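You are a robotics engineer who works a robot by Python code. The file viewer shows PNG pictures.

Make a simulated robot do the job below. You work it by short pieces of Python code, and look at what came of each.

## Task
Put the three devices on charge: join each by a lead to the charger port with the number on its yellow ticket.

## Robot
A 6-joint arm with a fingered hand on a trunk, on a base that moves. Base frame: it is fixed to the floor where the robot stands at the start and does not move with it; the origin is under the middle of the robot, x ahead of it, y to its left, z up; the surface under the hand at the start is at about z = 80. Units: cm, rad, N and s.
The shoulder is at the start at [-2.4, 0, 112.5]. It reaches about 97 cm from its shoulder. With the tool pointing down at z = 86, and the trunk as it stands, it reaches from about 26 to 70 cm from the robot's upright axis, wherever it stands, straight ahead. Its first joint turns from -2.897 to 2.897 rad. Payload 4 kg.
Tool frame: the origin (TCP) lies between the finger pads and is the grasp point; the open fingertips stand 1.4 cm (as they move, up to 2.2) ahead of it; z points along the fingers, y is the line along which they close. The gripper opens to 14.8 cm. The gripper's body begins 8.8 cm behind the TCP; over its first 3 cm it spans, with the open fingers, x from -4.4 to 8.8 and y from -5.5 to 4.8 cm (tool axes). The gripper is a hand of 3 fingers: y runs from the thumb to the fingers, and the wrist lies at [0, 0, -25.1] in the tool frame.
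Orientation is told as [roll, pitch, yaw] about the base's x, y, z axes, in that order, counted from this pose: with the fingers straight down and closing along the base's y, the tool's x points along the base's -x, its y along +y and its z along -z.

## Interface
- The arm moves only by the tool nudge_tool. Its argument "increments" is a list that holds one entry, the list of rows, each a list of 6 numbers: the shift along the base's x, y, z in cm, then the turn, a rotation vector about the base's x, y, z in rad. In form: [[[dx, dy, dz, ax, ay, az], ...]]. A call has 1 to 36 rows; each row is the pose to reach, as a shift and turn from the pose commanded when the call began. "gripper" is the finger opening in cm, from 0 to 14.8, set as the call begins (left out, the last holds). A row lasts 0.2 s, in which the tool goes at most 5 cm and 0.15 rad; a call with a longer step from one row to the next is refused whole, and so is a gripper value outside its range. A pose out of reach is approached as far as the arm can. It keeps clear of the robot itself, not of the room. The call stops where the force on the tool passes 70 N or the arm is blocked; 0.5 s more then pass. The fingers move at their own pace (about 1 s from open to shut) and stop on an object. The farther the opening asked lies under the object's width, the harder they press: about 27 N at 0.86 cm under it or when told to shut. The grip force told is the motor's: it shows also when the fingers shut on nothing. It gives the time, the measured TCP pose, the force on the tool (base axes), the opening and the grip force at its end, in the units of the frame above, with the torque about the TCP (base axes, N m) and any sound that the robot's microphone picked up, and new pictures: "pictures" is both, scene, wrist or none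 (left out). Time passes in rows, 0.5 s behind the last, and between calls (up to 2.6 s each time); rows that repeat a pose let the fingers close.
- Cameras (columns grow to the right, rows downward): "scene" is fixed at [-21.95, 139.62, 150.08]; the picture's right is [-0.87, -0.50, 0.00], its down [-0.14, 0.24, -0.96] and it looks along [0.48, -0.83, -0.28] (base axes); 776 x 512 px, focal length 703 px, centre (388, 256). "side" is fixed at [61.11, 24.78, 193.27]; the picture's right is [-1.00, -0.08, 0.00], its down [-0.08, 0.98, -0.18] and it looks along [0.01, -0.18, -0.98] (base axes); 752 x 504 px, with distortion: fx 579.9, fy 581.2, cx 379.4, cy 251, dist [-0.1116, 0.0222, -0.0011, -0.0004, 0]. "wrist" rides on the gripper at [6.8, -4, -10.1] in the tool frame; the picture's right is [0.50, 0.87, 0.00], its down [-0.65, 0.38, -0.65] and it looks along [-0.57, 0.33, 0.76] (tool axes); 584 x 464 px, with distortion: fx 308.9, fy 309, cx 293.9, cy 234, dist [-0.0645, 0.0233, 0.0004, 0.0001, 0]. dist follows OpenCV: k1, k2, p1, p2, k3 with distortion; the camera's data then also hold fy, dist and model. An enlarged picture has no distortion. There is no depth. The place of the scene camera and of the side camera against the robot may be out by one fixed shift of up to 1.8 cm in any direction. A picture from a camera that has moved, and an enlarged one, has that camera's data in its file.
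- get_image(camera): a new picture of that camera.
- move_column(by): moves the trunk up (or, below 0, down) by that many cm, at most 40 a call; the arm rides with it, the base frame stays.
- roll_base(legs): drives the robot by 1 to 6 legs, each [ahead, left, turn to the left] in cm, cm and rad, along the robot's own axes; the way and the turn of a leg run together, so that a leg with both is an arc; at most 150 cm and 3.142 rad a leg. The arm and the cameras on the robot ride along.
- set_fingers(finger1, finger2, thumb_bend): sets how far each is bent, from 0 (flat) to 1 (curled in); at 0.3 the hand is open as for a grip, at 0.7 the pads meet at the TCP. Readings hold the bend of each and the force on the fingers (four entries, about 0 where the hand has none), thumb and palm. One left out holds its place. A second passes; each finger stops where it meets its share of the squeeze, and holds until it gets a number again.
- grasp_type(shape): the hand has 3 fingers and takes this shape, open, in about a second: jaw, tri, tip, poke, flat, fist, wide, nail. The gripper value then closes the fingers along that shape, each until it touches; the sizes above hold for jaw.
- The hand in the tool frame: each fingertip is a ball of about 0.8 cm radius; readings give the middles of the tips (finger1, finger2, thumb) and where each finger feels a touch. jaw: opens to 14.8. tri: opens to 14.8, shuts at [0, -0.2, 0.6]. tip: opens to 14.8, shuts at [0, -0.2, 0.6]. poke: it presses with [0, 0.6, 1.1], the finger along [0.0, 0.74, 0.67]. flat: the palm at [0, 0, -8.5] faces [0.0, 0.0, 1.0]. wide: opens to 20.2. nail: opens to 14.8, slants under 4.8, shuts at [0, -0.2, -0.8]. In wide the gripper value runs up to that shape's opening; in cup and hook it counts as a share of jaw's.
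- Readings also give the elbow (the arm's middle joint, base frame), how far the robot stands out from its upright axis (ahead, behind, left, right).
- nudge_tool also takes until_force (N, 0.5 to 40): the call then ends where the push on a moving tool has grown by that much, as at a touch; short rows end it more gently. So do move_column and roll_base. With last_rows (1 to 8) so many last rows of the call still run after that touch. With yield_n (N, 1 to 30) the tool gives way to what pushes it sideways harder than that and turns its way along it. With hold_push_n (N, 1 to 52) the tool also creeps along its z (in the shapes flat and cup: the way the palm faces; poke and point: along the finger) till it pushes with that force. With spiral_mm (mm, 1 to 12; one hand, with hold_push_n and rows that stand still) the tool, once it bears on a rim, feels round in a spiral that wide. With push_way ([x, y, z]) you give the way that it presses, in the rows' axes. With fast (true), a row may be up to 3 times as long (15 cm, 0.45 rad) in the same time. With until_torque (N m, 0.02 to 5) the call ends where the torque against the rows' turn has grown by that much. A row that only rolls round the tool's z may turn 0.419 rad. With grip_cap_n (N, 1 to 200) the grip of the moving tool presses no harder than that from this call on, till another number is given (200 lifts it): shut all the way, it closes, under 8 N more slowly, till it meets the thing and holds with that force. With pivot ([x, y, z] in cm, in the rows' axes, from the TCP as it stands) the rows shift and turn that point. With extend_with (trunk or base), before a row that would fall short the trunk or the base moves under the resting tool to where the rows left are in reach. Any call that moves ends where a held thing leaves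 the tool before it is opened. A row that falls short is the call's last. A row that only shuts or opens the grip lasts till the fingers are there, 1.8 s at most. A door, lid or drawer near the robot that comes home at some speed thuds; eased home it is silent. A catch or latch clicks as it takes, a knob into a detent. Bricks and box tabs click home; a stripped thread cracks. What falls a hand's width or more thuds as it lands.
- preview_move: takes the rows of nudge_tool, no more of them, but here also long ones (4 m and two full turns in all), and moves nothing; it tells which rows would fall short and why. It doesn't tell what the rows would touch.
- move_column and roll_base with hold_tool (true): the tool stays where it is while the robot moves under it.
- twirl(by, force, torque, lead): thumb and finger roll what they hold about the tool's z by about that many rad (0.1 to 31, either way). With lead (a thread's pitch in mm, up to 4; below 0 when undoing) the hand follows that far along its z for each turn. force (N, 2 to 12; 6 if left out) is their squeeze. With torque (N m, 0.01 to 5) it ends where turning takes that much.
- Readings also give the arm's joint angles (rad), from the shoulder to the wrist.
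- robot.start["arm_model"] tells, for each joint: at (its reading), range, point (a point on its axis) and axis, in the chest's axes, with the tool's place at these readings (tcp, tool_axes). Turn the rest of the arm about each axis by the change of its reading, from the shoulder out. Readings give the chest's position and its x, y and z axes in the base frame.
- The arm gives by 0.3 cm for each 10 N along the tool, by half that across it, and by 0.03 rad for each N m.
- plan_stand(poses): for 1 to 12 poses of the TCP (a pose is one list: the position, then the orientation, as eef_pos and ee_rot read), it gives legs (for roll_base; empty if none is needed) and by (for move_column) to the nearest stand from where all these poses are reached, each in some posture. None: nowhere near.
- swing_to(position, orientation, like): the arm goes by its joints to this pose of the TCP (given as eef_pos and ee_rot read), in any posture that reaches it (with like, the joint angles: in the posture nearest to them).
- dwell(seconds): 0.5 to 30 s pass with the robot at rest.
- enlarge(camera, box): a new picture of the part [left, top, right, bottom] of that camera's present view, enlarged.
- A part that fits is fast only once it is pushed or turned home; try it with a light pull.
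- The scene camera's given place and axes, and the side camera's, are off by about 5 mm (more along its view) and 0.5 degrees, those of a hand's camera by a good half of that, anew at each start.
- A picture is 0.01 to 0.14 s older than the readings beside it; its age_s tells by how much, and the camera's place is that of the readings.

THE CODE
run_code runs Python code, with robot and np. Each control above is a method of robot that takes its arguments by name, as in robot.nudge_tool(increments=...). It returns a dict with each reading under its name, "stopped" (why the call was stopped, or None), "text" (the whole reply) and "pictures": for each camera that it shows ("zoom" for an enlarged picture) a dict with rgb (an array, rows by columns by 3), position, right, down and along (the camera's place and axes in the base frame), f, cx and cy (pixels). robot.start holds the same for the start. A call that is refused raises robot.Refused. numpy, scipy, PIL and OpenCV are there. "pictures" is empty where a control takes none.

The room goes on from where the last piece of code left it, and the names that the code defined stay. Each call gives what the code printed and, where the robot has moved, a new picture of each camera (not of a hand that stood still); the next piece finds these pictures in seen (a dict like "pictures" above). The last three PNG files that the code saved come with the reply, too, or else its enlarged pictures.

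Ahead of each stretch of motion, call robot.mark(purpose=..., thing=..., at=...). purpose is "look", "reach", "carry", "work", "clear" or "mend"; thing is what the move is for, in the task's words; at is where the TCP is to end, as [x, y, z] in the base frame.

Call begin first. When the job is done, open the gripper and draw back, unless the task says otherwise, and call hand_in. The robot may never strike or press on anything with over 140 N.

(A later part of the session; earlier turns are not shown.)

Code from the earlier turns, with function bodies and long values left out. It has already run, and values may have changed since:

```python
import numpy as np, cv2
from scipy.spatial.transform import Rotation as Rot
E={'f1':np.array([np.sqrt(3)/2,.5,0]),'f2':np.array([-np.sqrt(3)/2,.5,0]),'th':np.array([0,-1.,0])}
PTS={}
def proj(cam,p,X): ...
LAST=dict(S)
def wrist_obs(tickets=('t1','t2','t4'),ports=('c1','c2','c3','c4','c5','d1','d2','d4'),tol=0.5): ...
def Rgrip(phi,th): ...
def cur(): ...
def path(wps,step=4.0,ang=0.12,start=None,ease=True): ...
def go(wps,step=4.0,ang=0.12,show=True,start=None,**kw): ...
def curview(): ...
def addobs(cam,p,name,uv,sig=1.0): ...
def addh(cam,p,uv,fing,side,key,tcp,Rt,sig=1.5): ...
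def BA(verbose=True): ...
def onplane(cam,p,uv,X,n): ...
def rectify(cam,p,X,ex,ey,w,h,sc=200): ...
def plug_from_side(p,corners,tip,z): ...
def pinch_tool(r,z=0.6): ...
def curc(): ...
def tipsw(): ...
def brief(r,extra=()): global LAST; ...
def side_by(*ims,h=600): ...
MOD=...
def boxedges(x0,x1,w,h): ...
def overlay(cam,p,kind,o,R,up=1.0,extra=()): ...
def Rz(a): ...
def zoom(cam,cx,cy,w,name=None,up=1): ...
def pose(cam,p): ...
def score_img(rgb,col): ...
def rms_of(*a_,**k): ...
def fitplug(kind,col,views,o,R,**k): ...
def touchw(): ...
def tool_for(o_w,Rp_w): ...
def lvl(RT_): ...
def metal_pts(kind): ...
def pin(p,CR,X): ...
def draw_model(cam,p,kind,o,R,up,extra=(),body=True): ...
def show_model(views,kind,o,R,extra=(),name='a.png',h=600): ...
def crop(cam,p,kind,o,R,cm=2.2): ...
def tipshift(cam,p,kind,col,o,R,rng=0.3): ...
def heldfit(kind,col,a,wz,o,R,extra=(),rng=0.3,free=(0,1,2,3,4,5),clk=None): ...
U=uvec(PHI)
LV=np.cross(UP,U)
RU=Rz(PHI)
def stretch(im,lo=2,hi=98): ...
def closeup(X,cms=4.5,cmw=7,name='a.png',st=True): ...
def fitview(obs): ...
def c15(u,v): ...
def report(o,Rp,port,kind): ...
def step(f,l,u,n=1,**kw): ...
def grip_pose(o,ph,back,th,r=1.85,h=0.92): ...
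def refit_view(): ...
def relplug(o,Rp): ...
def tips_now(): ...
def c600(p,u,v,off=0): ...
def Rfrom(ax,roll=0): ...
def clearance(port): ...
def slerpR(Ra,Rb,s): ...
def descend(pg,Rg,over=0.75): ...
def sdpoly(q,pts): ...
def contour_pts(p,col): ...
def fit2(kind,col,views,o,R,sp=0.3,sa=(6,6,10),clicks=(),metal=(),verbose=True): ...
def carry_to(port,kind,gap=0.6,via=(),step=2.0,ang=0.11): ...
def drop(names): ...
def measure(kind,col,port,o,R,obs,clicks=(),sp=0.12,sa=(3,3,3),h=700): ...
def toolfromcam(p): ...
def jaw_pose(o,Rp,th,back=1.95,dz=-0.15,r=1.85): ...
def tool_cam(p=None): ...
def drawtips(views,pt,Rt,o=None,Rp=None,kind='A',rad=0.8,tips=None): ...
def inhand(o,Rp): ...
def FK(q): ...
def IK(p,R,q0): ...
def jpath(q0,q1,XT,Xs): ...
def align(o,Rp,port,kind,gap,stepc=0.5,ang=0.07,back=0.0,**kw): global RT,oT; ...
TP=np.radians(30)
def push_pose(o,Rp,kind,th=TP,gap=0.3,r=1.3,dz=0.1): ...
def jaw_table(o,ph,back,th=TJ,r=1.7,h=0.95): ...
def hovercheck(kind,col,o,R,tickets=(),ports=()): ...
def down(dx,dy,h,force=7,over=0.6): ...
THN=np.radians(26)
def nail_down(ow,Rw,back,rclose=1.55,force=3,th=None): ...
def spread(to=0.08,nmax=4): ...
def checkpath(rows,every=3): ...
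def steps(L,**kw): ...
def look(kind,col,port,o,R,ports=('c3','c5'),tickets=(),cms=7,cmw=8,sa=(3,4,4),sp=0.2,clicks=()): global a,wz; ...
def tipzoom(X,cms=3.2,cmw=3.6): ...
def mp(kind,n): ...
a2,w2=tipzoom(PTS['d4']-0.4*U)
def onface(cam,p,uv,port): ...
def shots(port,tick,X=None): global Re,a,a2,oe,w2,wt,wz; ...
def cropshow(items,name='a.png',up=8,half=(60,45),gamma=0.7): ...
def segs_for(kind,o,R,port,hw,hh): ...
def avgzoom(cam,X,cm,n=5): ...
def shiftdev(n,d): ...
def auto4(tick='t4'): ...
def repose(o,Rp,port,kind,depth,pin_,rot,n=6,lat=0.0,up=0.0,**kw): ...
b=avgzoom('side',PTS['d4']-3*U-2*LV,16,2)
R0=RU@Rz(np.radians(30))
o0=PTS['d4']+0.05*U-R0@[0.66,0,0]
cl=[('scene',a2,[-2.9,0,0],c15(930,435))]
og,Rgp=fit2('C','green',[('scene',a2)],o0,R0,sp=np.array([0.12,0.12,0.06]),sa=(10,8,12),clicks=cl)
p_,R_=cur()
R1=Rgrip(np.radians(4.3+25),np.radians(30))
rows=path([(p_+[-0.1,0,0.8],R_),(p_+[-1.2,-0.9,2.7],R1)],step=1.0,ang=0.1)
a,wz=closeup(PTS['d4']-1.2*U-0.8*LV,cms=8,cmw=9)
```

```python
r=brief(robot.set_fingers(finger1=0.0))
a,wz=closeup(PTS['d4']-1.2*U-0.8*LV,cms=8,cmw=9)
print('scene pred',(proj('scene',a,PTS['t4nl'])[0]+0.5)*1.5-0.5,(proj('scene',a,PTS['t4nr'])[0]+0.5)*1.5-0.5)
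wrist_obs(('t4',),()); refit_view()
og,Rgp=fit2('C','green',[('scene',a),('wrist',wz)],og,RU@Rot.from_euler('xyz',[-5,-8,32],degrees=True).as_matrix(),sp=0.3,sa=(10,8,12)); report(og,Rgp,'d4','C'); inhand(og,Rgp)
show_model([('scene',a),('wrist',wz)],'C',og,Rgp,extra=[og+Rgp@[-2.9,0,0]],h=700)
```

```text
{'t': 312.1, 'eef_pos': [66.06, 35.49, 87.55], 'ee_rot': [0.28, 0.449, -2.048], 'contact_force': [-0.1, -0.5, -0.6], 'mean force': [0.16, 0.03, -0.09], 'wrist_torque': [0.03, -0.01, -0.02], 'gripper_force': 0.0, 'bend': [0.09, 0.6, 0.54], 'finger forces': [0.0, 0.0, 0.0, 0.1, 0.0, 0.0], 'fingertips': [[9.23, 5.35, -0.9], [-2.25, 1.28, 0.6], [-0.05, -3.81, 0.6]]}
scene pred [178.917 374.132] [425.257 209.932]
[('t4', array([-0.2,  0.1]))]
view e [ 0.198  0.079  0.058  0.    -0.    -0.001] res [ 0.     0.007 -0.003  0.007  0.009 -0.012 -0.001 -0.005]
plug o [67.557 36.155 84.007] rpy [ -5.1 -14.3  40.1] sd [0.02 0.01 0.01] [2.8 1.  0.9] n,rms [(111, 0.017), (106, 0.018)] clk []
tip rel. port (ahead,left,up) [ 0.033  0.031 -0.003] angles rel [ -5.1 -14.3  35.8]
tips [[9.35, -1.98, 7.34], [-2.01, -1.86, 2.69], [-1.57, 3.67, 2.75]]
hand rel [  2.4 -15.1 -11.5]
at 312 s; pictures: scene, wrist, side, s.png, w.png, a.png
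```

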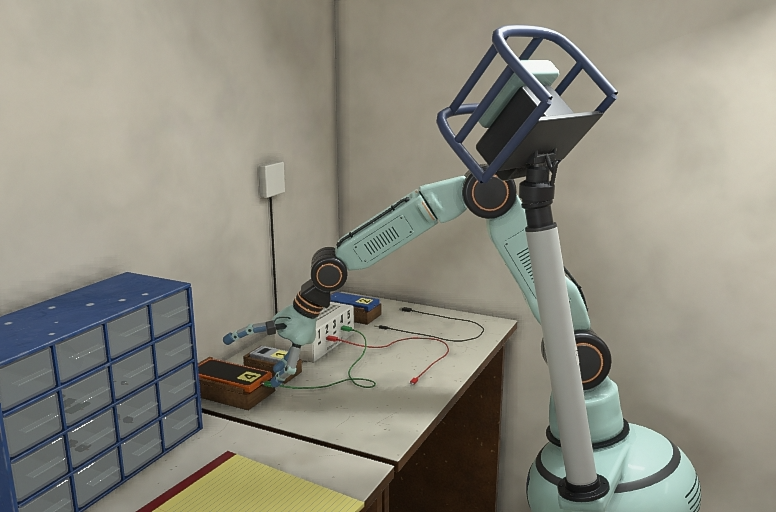

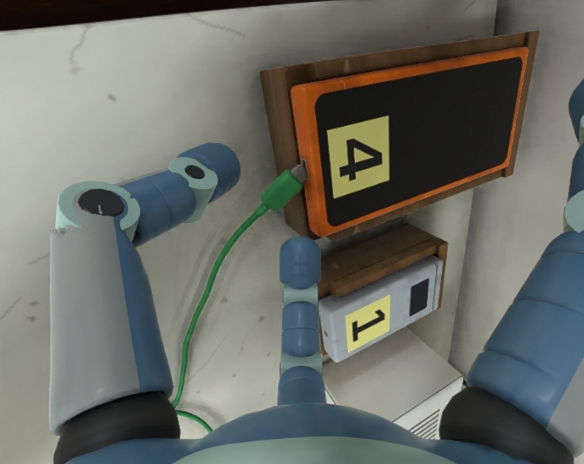

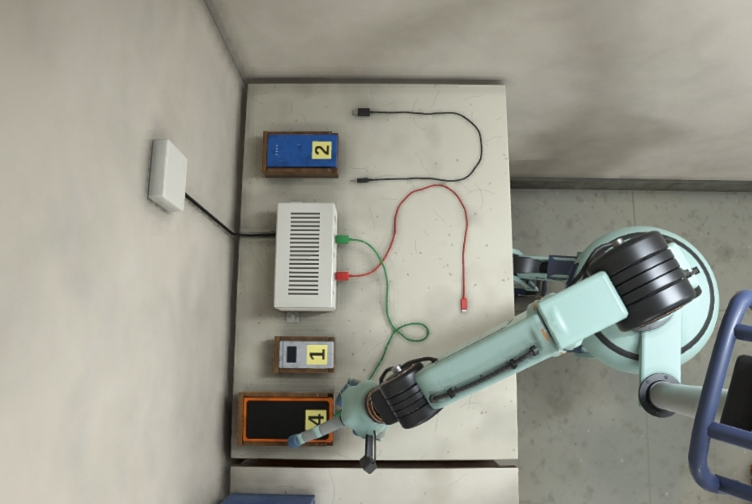

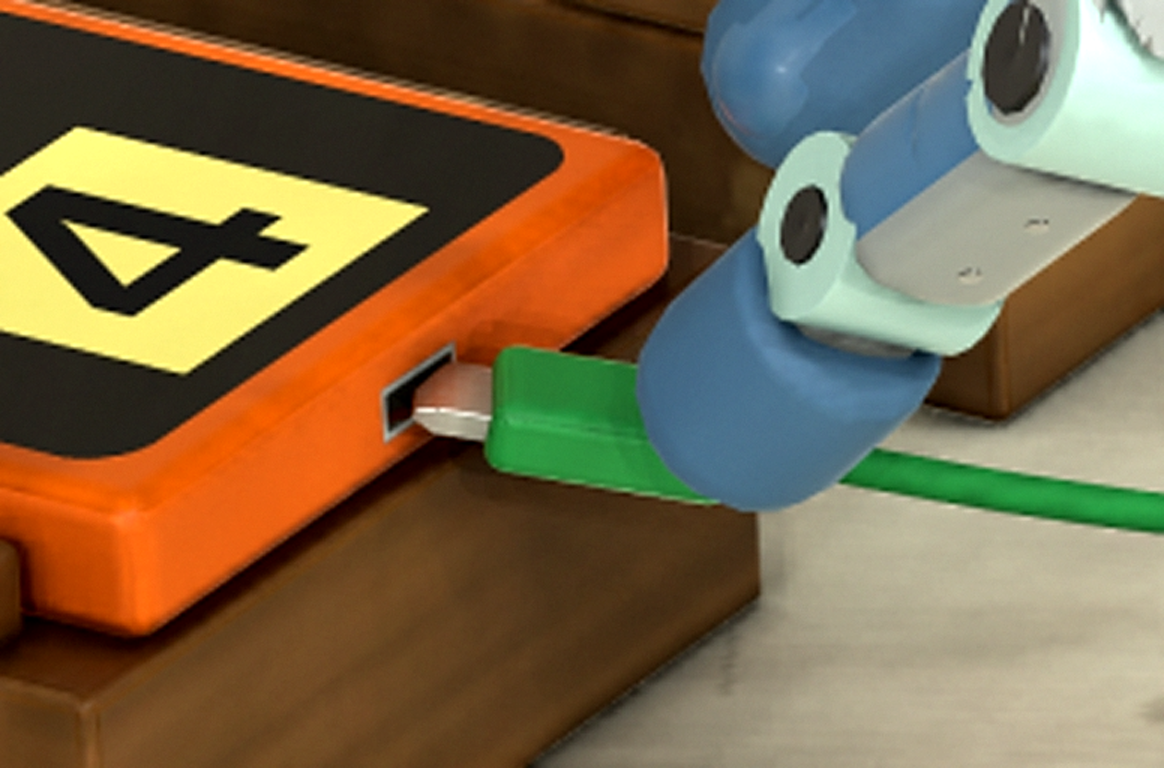

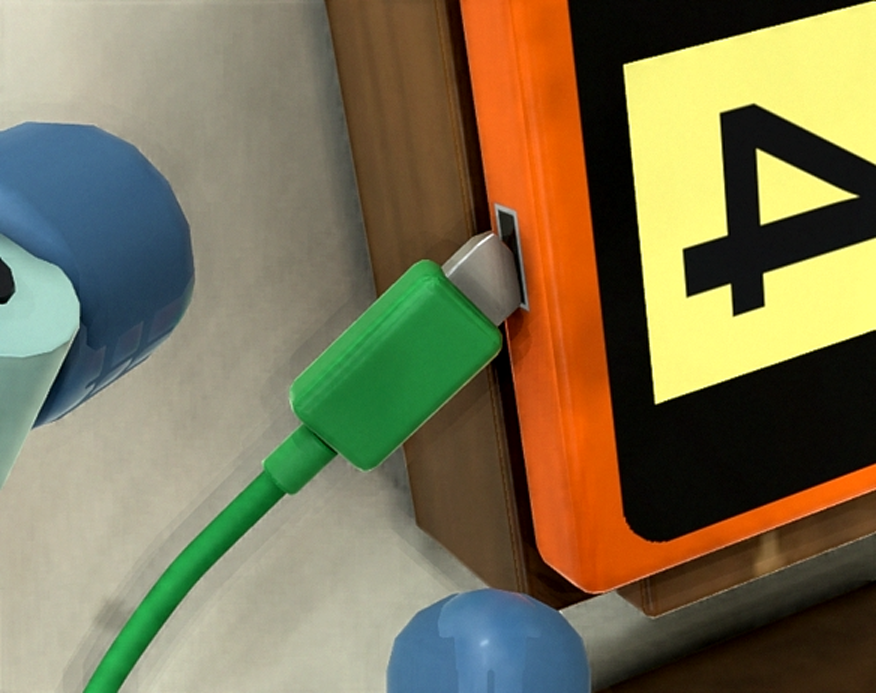

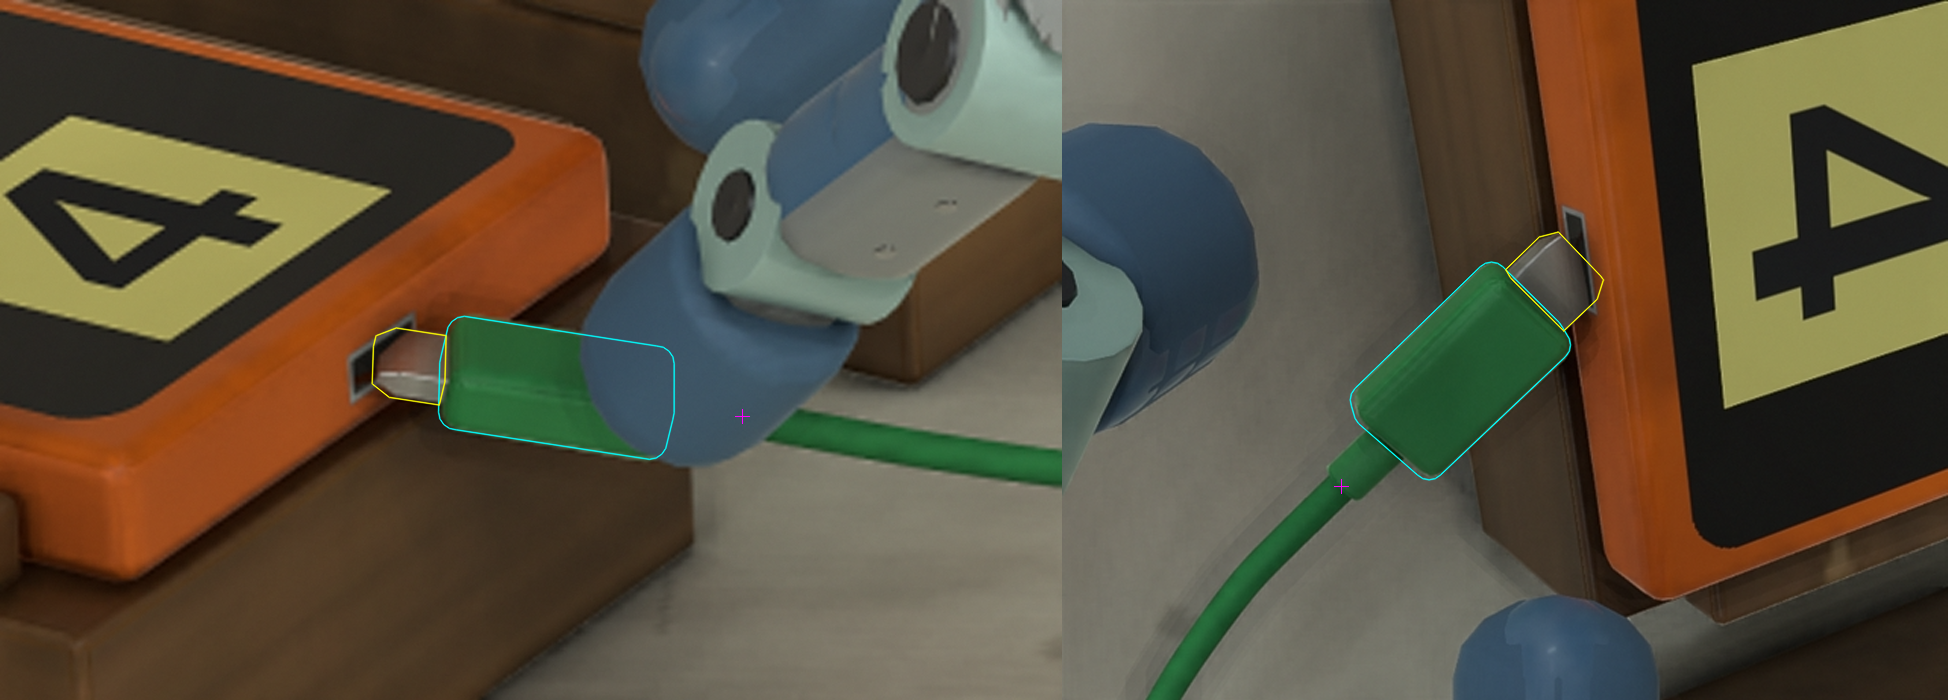

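```python
Rh=Rgp@Rz(np.radians(-7))@Rgrip(0,np.radians(20))
tp=og+Rgp@np.array([-1.85,0,0.0])
pg=tp-Rh@pinch_tool(1.64,0.6)
for r_ in (2.2,1.64):
    for k in ('f2','th'):
        X=pg+Rh@(E[k]*r_+[0,0,0.6]); print(r_,k,'port frame',(X-PTS['d4'])@RU,'plug frame',(X-og)@Rgp)
p_,R_=tool_cam()
rows=path([(pg+[0,0,1.5],Rh),(pg+[0,0,0.0],Rh)],step=0.6,ang=0.06,start=(p_,R_)); print(len(rows),pg-p_); checkpath(rows,2)
```

```text
2.2 f2 port frame [-1.251 -3.191 -0.677] plug frame [-2.343 -1.859 -0.096]
2.2 th port frame [-3.025  0.174 -0.886] plug frame [-1.879  1.923 -0.096]
1.64 f2 port frame [-1.277 -2.648 -0.544] plug frame [-2.023 -1.41  -0.   ]
1.64 th port frame [-2.6   -0.139 -0.7  ] plug frame [-1.677  1.41   0.   ]
8 [ 0.215 -0.347 -2.938]
wrist [[-0.22, 0.45, 1.17], [-0.3, 0.33, 1.2], [-0.34, 0.29, 1.22], [-0.36, 0.27, 1.24]] min|q5| 0.26776098568982565 max dq 0.05903720130226525
every row is in reach
fingertips at the last pose, as now bent (base frame): [[73.1, 39.9, 91.4], [67.0, 32.8, 83.4], [63.6, 37.2, 82.8]]
at 312 s; pictures: scene, wrist, side
```

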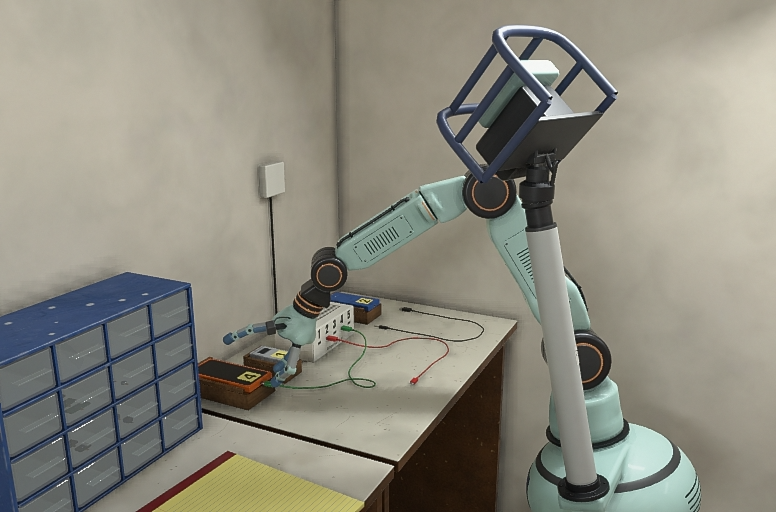

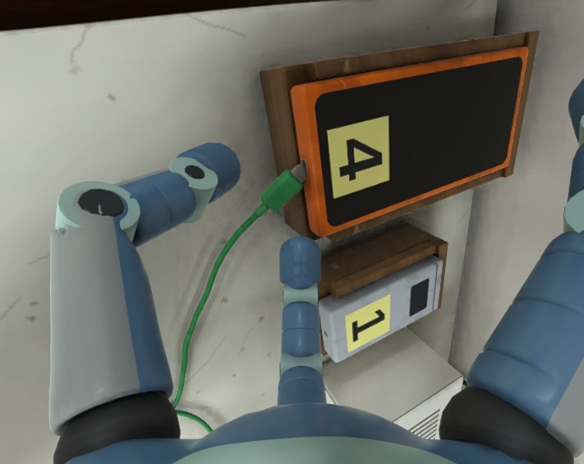

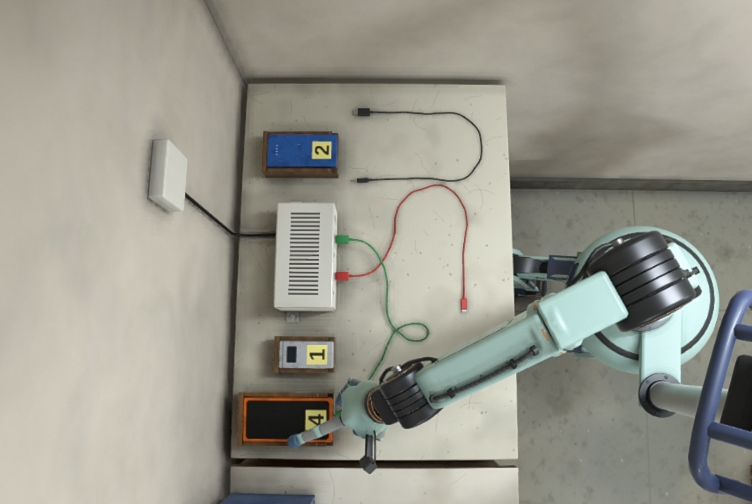

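```python
r=brief(robot.set_fingers(finger2=0.622,thumb_bend=0.622))
r=brief(robot.nudge_tool(increments=[rows],until_force=3))
a,wz=closeup(og-0.8*Rgp[:,0],cms=7,cmw=7)
wrist_obs(('t4',),()); refit_view()
og2,Rgp2=fit2('C','green',[('scene',a),('wrist',wz)],og,Rgp,sp=0.1,sa=(3,3,3)); report(og2,Rgp2,'d4','C'); inhand(og2,Rgp2)
```

```text
{'t': 313.0, 'eef_pos': [66.06, 35.48, 87.55], 'ee_rot': [0.28, 0.449, -2.048], 'contact_force': [0.5, -0.5, -0.3], 'mean force': [-0.29, -0.11, -0.41], 'wrist_torque': [-0.01, 0.01, 0.0], 'gripper_force': 0.0, 'bend': [0.05, 0.62, 0.62], 'finger forces': [0.0, 0.0, 0.1, 0.0, 0.1, 0.0], 'fingertips': [[9.54, 5.5, -1.23], [-2.02, 1.13, 0.58], [0.03, -2.35, 0.59]]}
{'t': 314.9, 'eef_pos': [66.47, 35.03, 84.68], 'ee_rot': [0.381, 0.484, -1.94], 'contact_force': [0.2, -0.6, 0.1], 'wrist_torque': [0.0, 0.03, 0.0], 'gripper_force': 0.0, 'bend': [0.05, 0.62, 0.62], 'finger forces': [0.0, 0.0, 0.0, 0.0, 0.0, 0.0], 'fingertips': [[9.54, 5.5, -1.23], [-2.02, 1.13, 0.58], [0.03, -2.35, 0.59]]}
[('t4', array([0.02, 0.14]))]
view e [ 0.055  0.12  -0.098  0.     0.001 -0.001] res [-0.001  0.01  -0.008  0.008  0.007 -0.015  0.002 -0.006]
plug o [67.556 36.156 84.007] rpy [ -5.4 -14.4  40.4] sd [0.01 0.01 0.02] [2.1 1.3 1. ] n,rms [(76, 0.02), (141, 0.012)] clk []
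tip rel. port (ahead,left,up) [ 0.03   0.035 -0.002] angles rel [ -5.4 -14.4  36.1]
tips [[8.69, -1.33, 5.72], [-2.34, -1.93, -0.1], [-1.81, 2.08, -0.07]]
hand rel [  0.5 -19.7  -7.2]
at 315 s; pictures: scene, wrist, side, s.png, w.png
```

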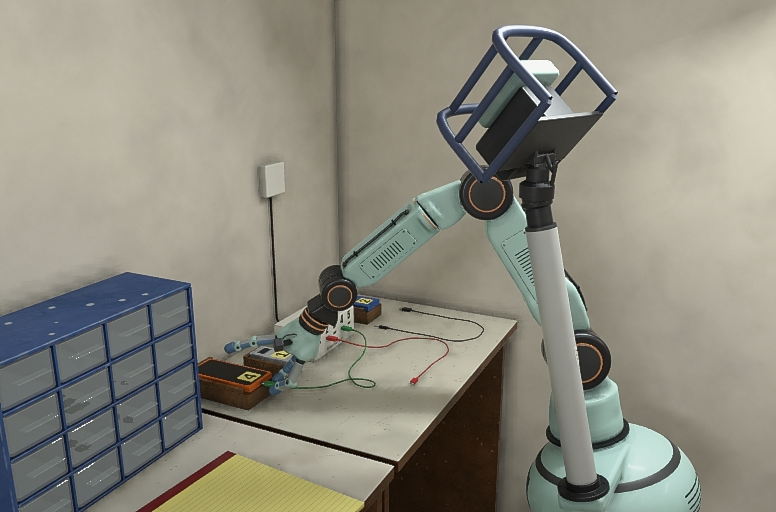

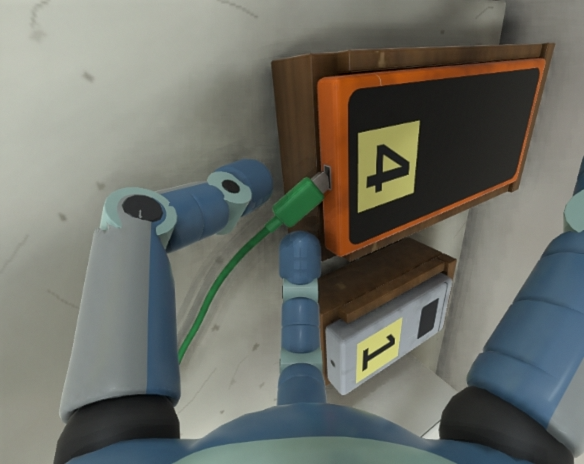

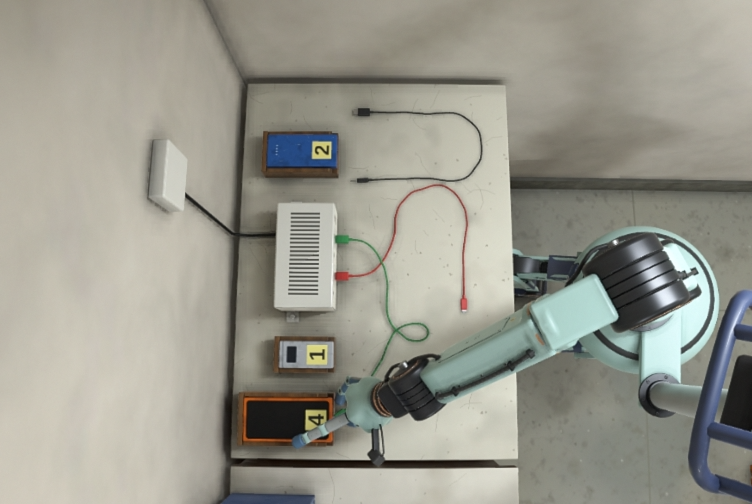

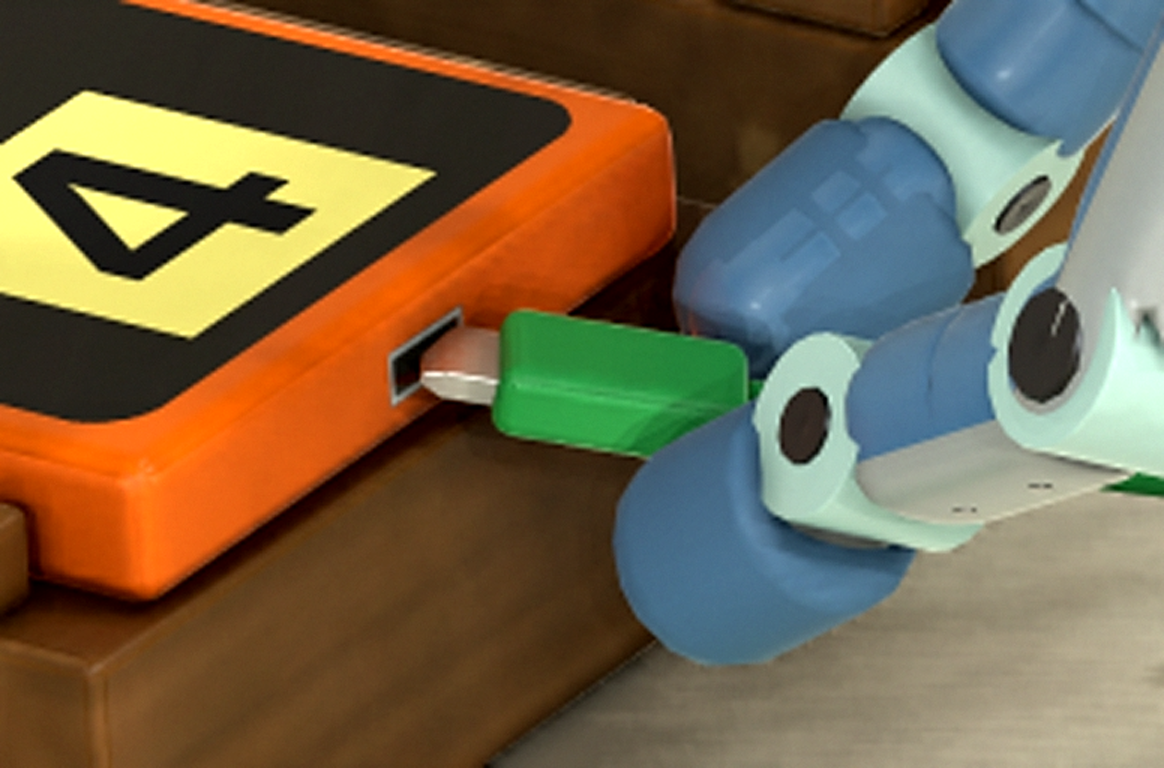

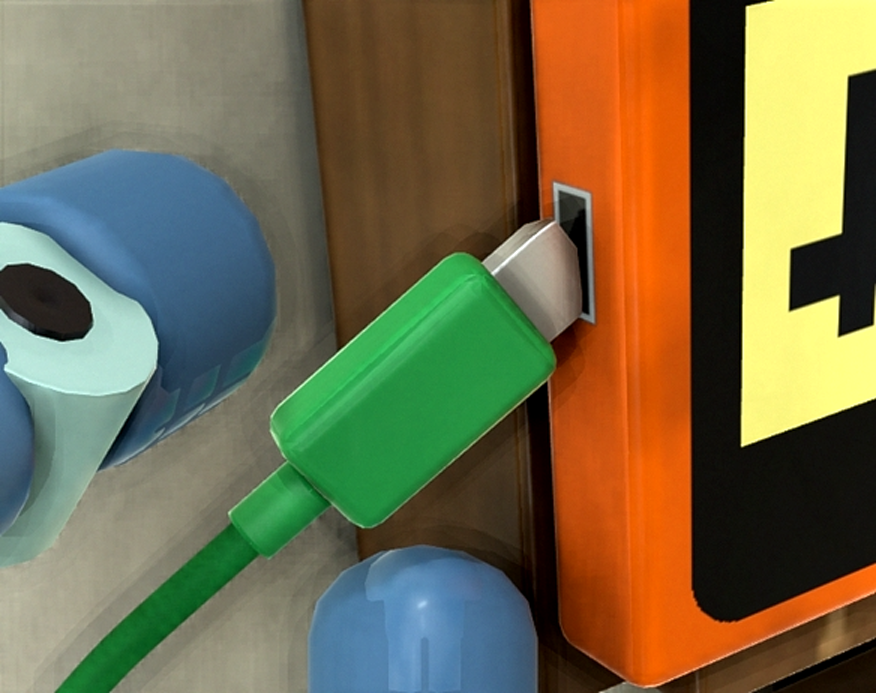

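```python
r=brief(robot.nudge_tool(increments=[[[0]*6]],grip_cap_n=14))
r=brief(robot.set_fingers(finger2=0.72,thumb_bend=0.72))
a,wz=closeup(og-0.5*Rgp[:,0],cms=7,cmw=7)
wrist_obs(('t4',),()); refit_view()
og2,Rgp2=fit2('C','green',[('scene',a),('wrist',wz)],og,Rgp,sp=0.2,sa=(6,6,6)); report(og2,Rgp2,'d4','C'); inhand(og2,Rgp2)
show_model([('scene',a),('wrist',wz)],'C',og2,Rgp2,extra=[og2+Rgp2@[-2.9,0,0]],h=600)
```

```text
{'t': 315.6, 'eef_pos': [66.46, 35.03, 84.69], 'ee_rot': [0.381, 0.484, -1.94], 'contact_force': [-0.4, -0.7, 0.9], 'mean force': [-0.11, -0.08, -0.14], 'wrist_torque': [-0.02, 0.0, 0.02], 'gripper_force': 0.1, 'bend': [0.04, 0.62, 0.62], 'finger forces': [0.1, 0.0, 0.1, 0.1, 0.1, 0.0], 'fingertips': [[9.65, 5.61, -1.35], [-2.02, 1.13, 0.58], [0.03, -2.35, 0.59]]}
{'t': 316.9, 'eef_pos': [66.1, 35.19, 84.59], 'ee_rot': [0.381, 0.48, -1.938], 'contact_force': [-6.7, 0.2, -0.3], 'mean force': [-2.18, 0.27, 0.08], 'wrist_torque': [0.0, 0.06, 0.05], 'gripper_force': 9.2, 'bend': [0.04, 0.64, 0.7], 'finger forces': [0.0, 6.5, 0.0, 0.1, 12.0, 0.1], 'fingertips': [[9.62, 5.47, -1.28], [-1.38, 1.16, 0.73], [0.04, -0.85, 0.54]], 'touch': [None, [-1.19, 0.69, 0.71], [-0.12, -0.3, 0.72]]}
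[('t4', array([-0.14,  0.12]))]
view e [ 0.216  0.096 -0.038  0.     0.001 -0.002] res [-0.002  0.014 -0.008  0.005  0.013 -0.013  0.002 -0.009]
plug o [67.578 36.031 84.088] rpy [-0.  -7.6 46.7] sd [0.02 0.04 0.04] [3.2 2.5 2.5] n,rms [(44, 0.009), (42, 0.011)] clk []
tip rel. port (ahead,left,up) [ 0.009 -0.028  0.003] angles rel [-0.  -7.6 42.4]
tips [[7.79, -1.13, 6.81], [-2.0, -1.19, -0.11], [-1.3, 1.18, -0.04]]
touch [[-1.95, -0.69, -0.16], [-1.24, 0.58, -0.1]]
hand rel [ -5.5 -26.9 -11.2]
at 317 s; pictures: scene, wrist, side, s.png, w.png, a.png
```

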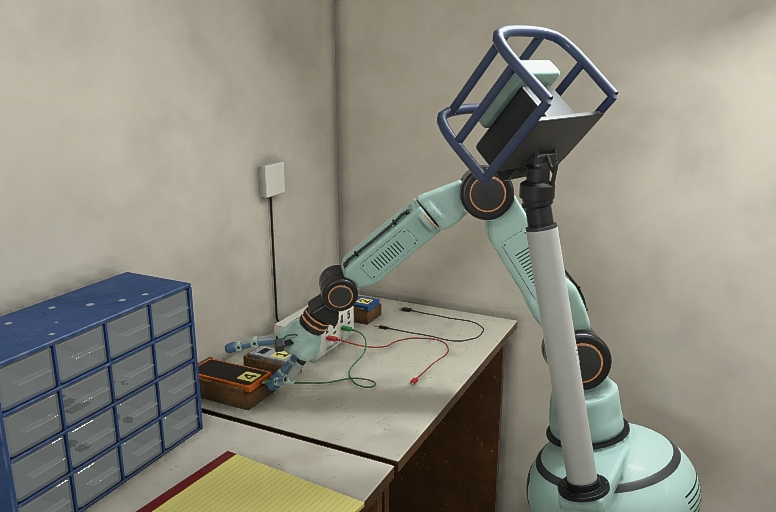

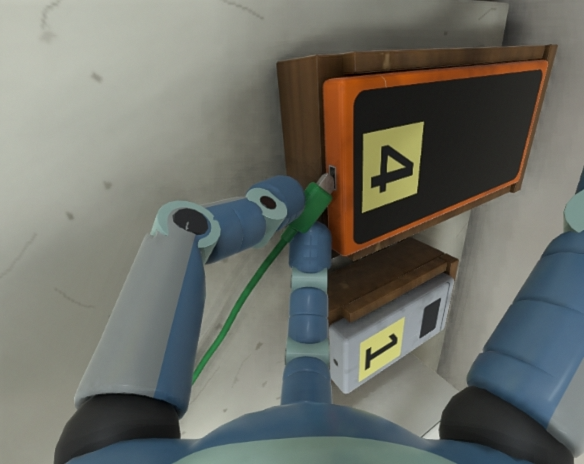

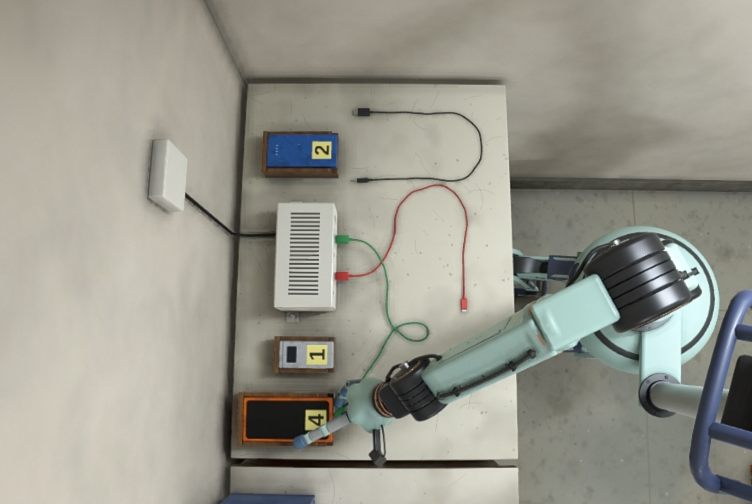

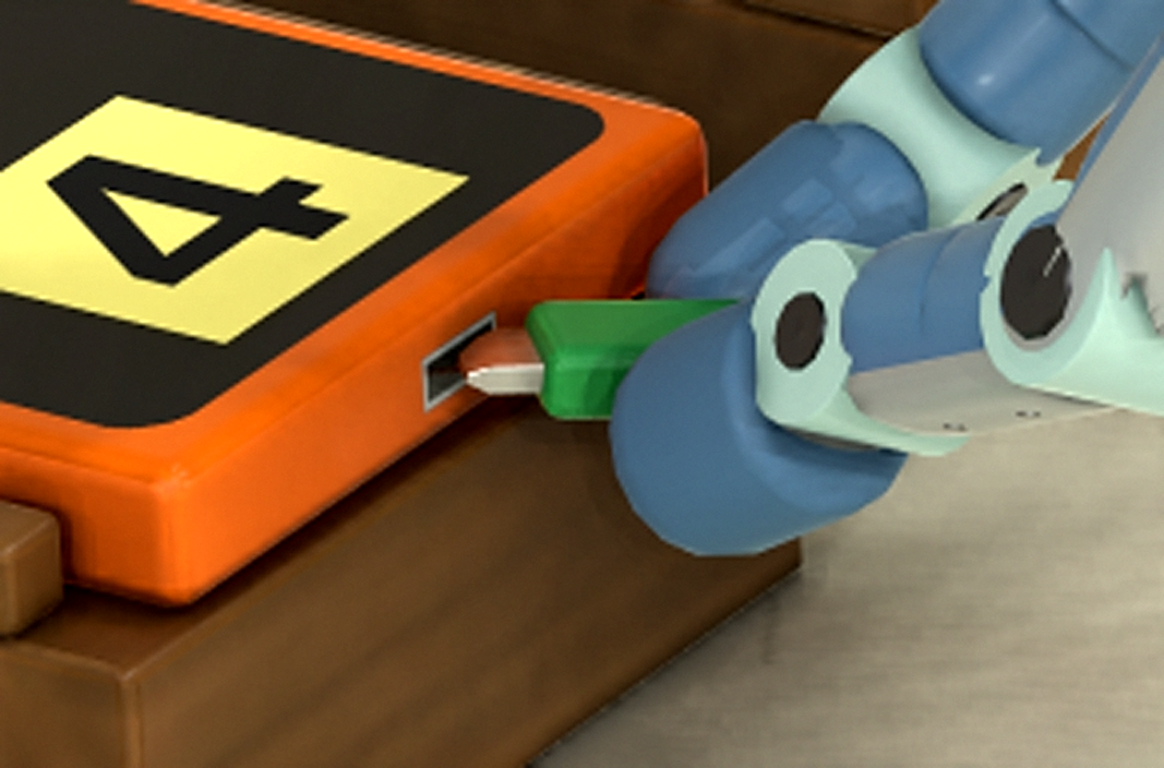

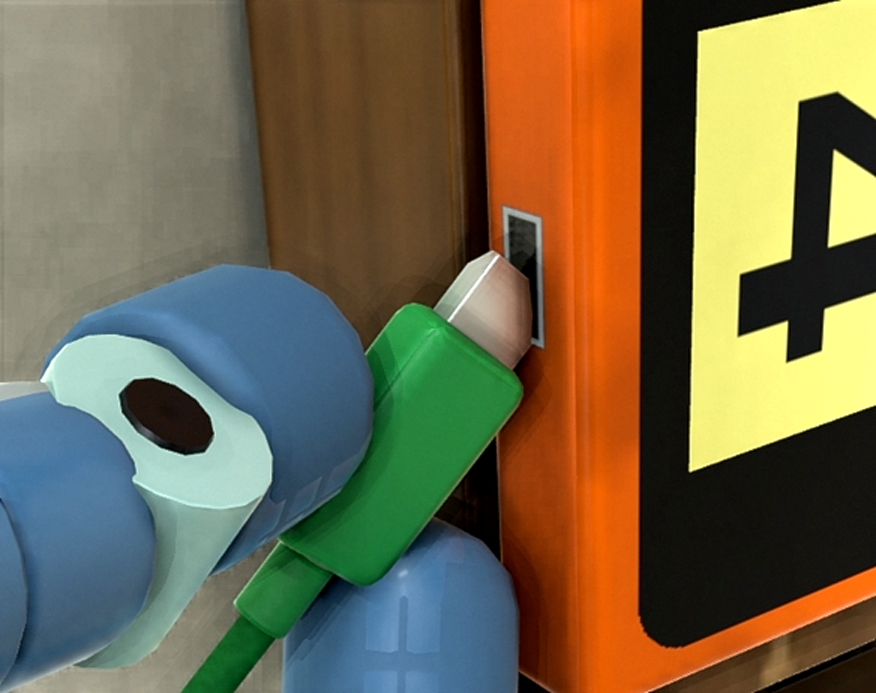

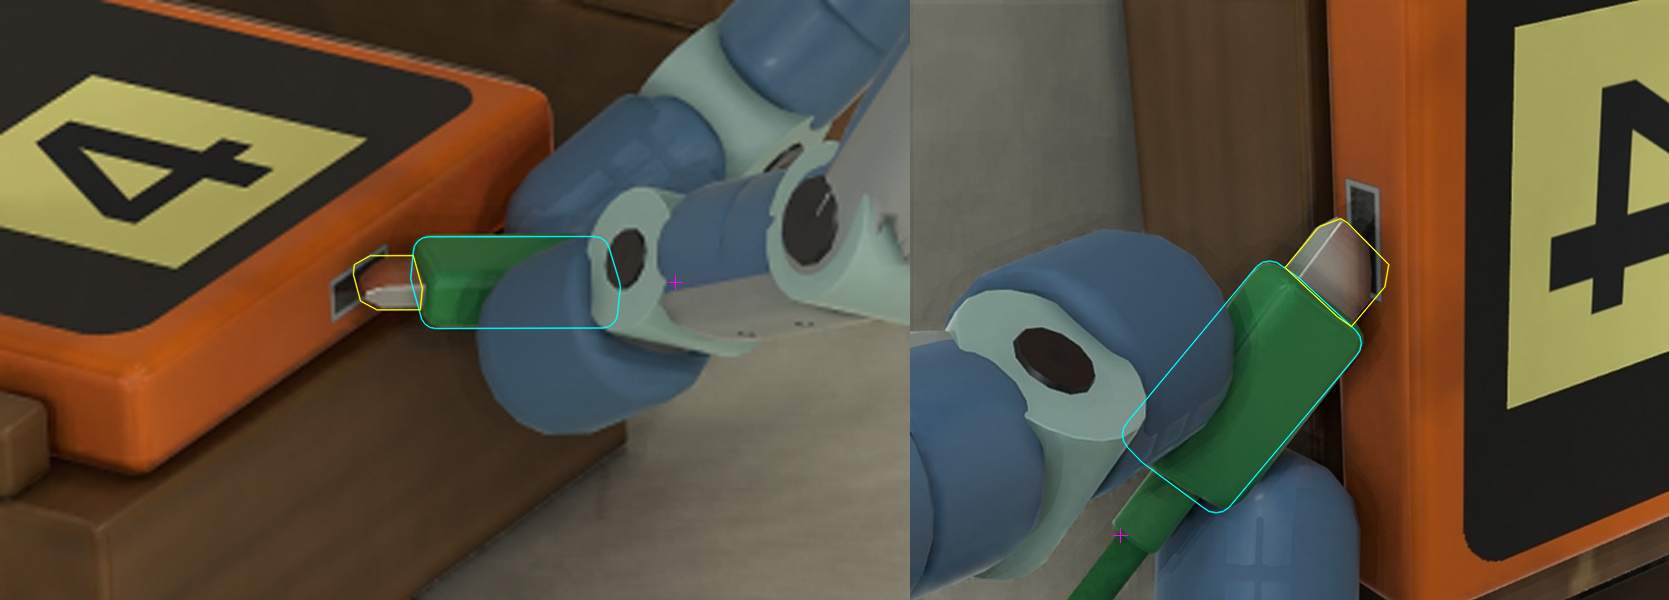

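```python
import inspect
print(MOD, THN, TP)
print(LAST['text'])
a,wz=closeup(og2-0.6*U,cms=8,cmw=8)
```

```text
{'A': {'L': 2.6, 'w': 0.8, 'h': 0.4, 'l': 0.9, 'mw': 0.6, 'mh': 0.225, 'rad': 0.18, 'ch': 0.2, 'cy': 0.07, 'cz': 0.13}, 'C': {'L': 2.2, 'w': 0.62, 'h': 0.33, 'l': 0.66, 'mw': 0.42, 'mh': 0.13, 'rad': 0.17, 'ch': 0.18, 'cy': 0.08, 'cz': 0.07}, 'J': {'L': 2.4, 'w': 0.43, 'h': 0.43, 'l': 1.4, 'mw': 0.175, 'mh': 0.175, 'rad': 0.18, 'ch': 0.2, 'cy': 0.11, 'cz': 0.11}} 0.4537856055185257 0.5235987755982988
t: 316.9
eef_pos: [66.1, 35.19, 84.59]
ee_rot: [0.381, 0.48, -1.938]
contact_force: [-6.7, 0.2, -0.3]
mean force: [-2.18, 0.27, 0.08]
wrist_torque: [0.0, 0.06, 0.05]
gripper_width: 10.17
gripper_force: 9.2
shape: fingers
bend: [0.04, 0.64, 0.7]
finger forces: [0.0, 6.5, 0.0, 0.1, 12.0, 0.1]
fingertips: [[9.62, 5.47, -1.28], [-1.38, 1.16, 0.73], [0.04, -0.85, 0.54]]
touch: [-, [-1.19, 0.69, 0.71], [-0.12, -0.3, 0.72]]
joint angles: [-0.508, 0.229, 0.0, 1.847, -0.346, 0.276, 1.225]
elbow: [29.43, 13.01, 124.43]
trunk travel left (down, up): [-7.6, 24.1]
robot x, y, heading: [13.64, 6.56, -0.003]
stands out: [60.6, 31.7, 35.6, 26.0]
chest position: [7.8, 7.06, 92.92]
chest axes: [[0.9742, -0.0029, -0.2255], [0.0029, 1.0, -0.0001], [0.2255, -0.0006, 0.9742]]
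at 317 s; pictures: s.png, w.png
```

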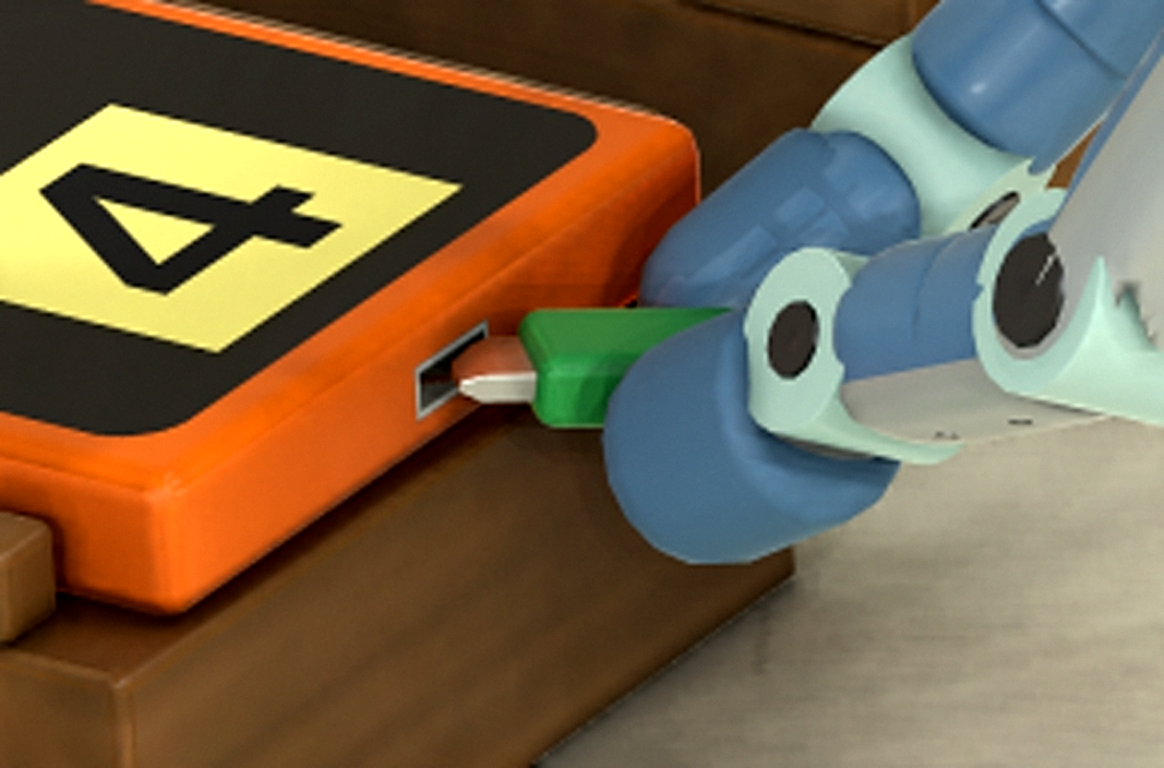

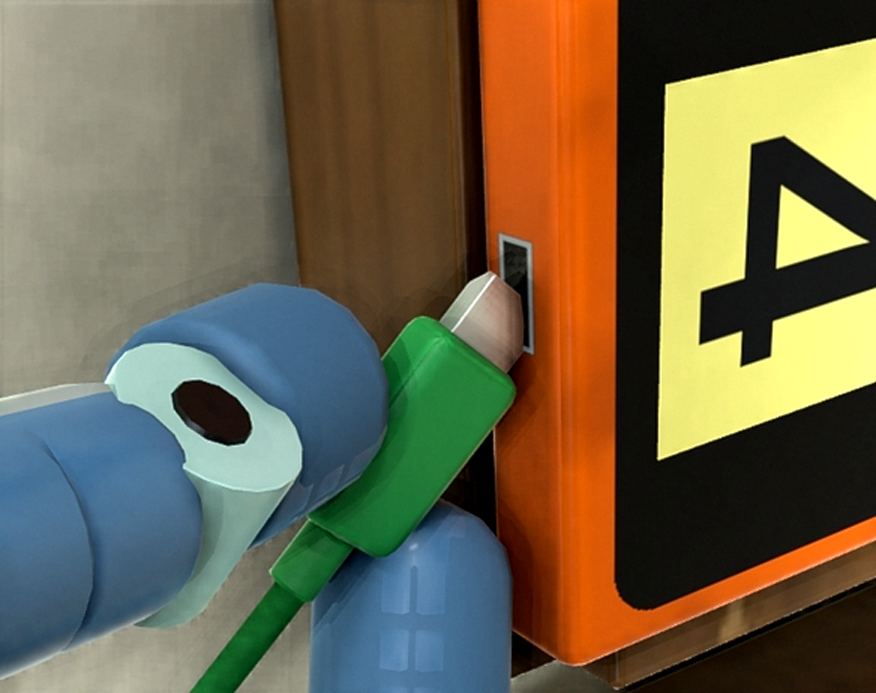

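```python
p_,R_=cur()
robot.mark(purpose='mend',thing='green lead plug at the orange device',at=[float(v) for v in p_-0.45*U])
r=step(-0.45,0,0.03,n=4)
og3,Rgp3=look('C','green','d4',og2-0.25*U,Rgp2@Rz(np.radians(-5)),ports=(),tickets=('t4',),sa=(8,8,10),sp=0.3)
```

```text
{'t': 318.1, 'eef_pos': [65.92, 35.29, 84.6], 'ee_rot': [0.384, 0.483, -1.938], 'contact_force': [-1.9, 0.0, -1.2], 'wrist_torque': [-0.05, -0.01, 0.02], 'gripper_force': 8.3, 'bend': [0.04, 0.63, 0.72], 'finger forces': [0.0, 8.2, 0.0, 0.0, 9.7, 0.0], 'fingertips': [[9.62, 5.47, -1.28], [-1.24, 1.52, 0.77], [-0.04, -0.5, 0.41]], 'touch': [None, [-1.21, 1.02, 0.7], [-0.16, 0.03, 0.57]]}
[('t4', array([-0.19,  0.09]))]
view e [ 0.2    0.086  0.05   0.     0.    -0.003] res [ 0.002  0.016 -0.009  0.013  0.01  -0.02   0.002 -0.011]
plug o [67.53  36.02  84.155] rpy [ 7.  -3.6 46.4] sd [0.02 0.05 0.06] [4.6 2.2 3.1] n,rms [(45, 0.006), (38, 0.019)] clk []
tip rel. port (ahead,left,up) [-0.034 -0.034  0.025] angles rel [ 7.  -3.6 42.1]
tips [[7.24, -0.03, 7.38], [-1.8, -1.33, -0.0], [-1.39, 1.01, -0.13]]
touch [[-1.91, -0.85, -0.15], [-1.3, 0.46, -0.08]]
hand rel [-12.8 -32.2  -7.2]
at 318 s; pictures: scene, wrist, side, s.png, w.png, a.png
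```

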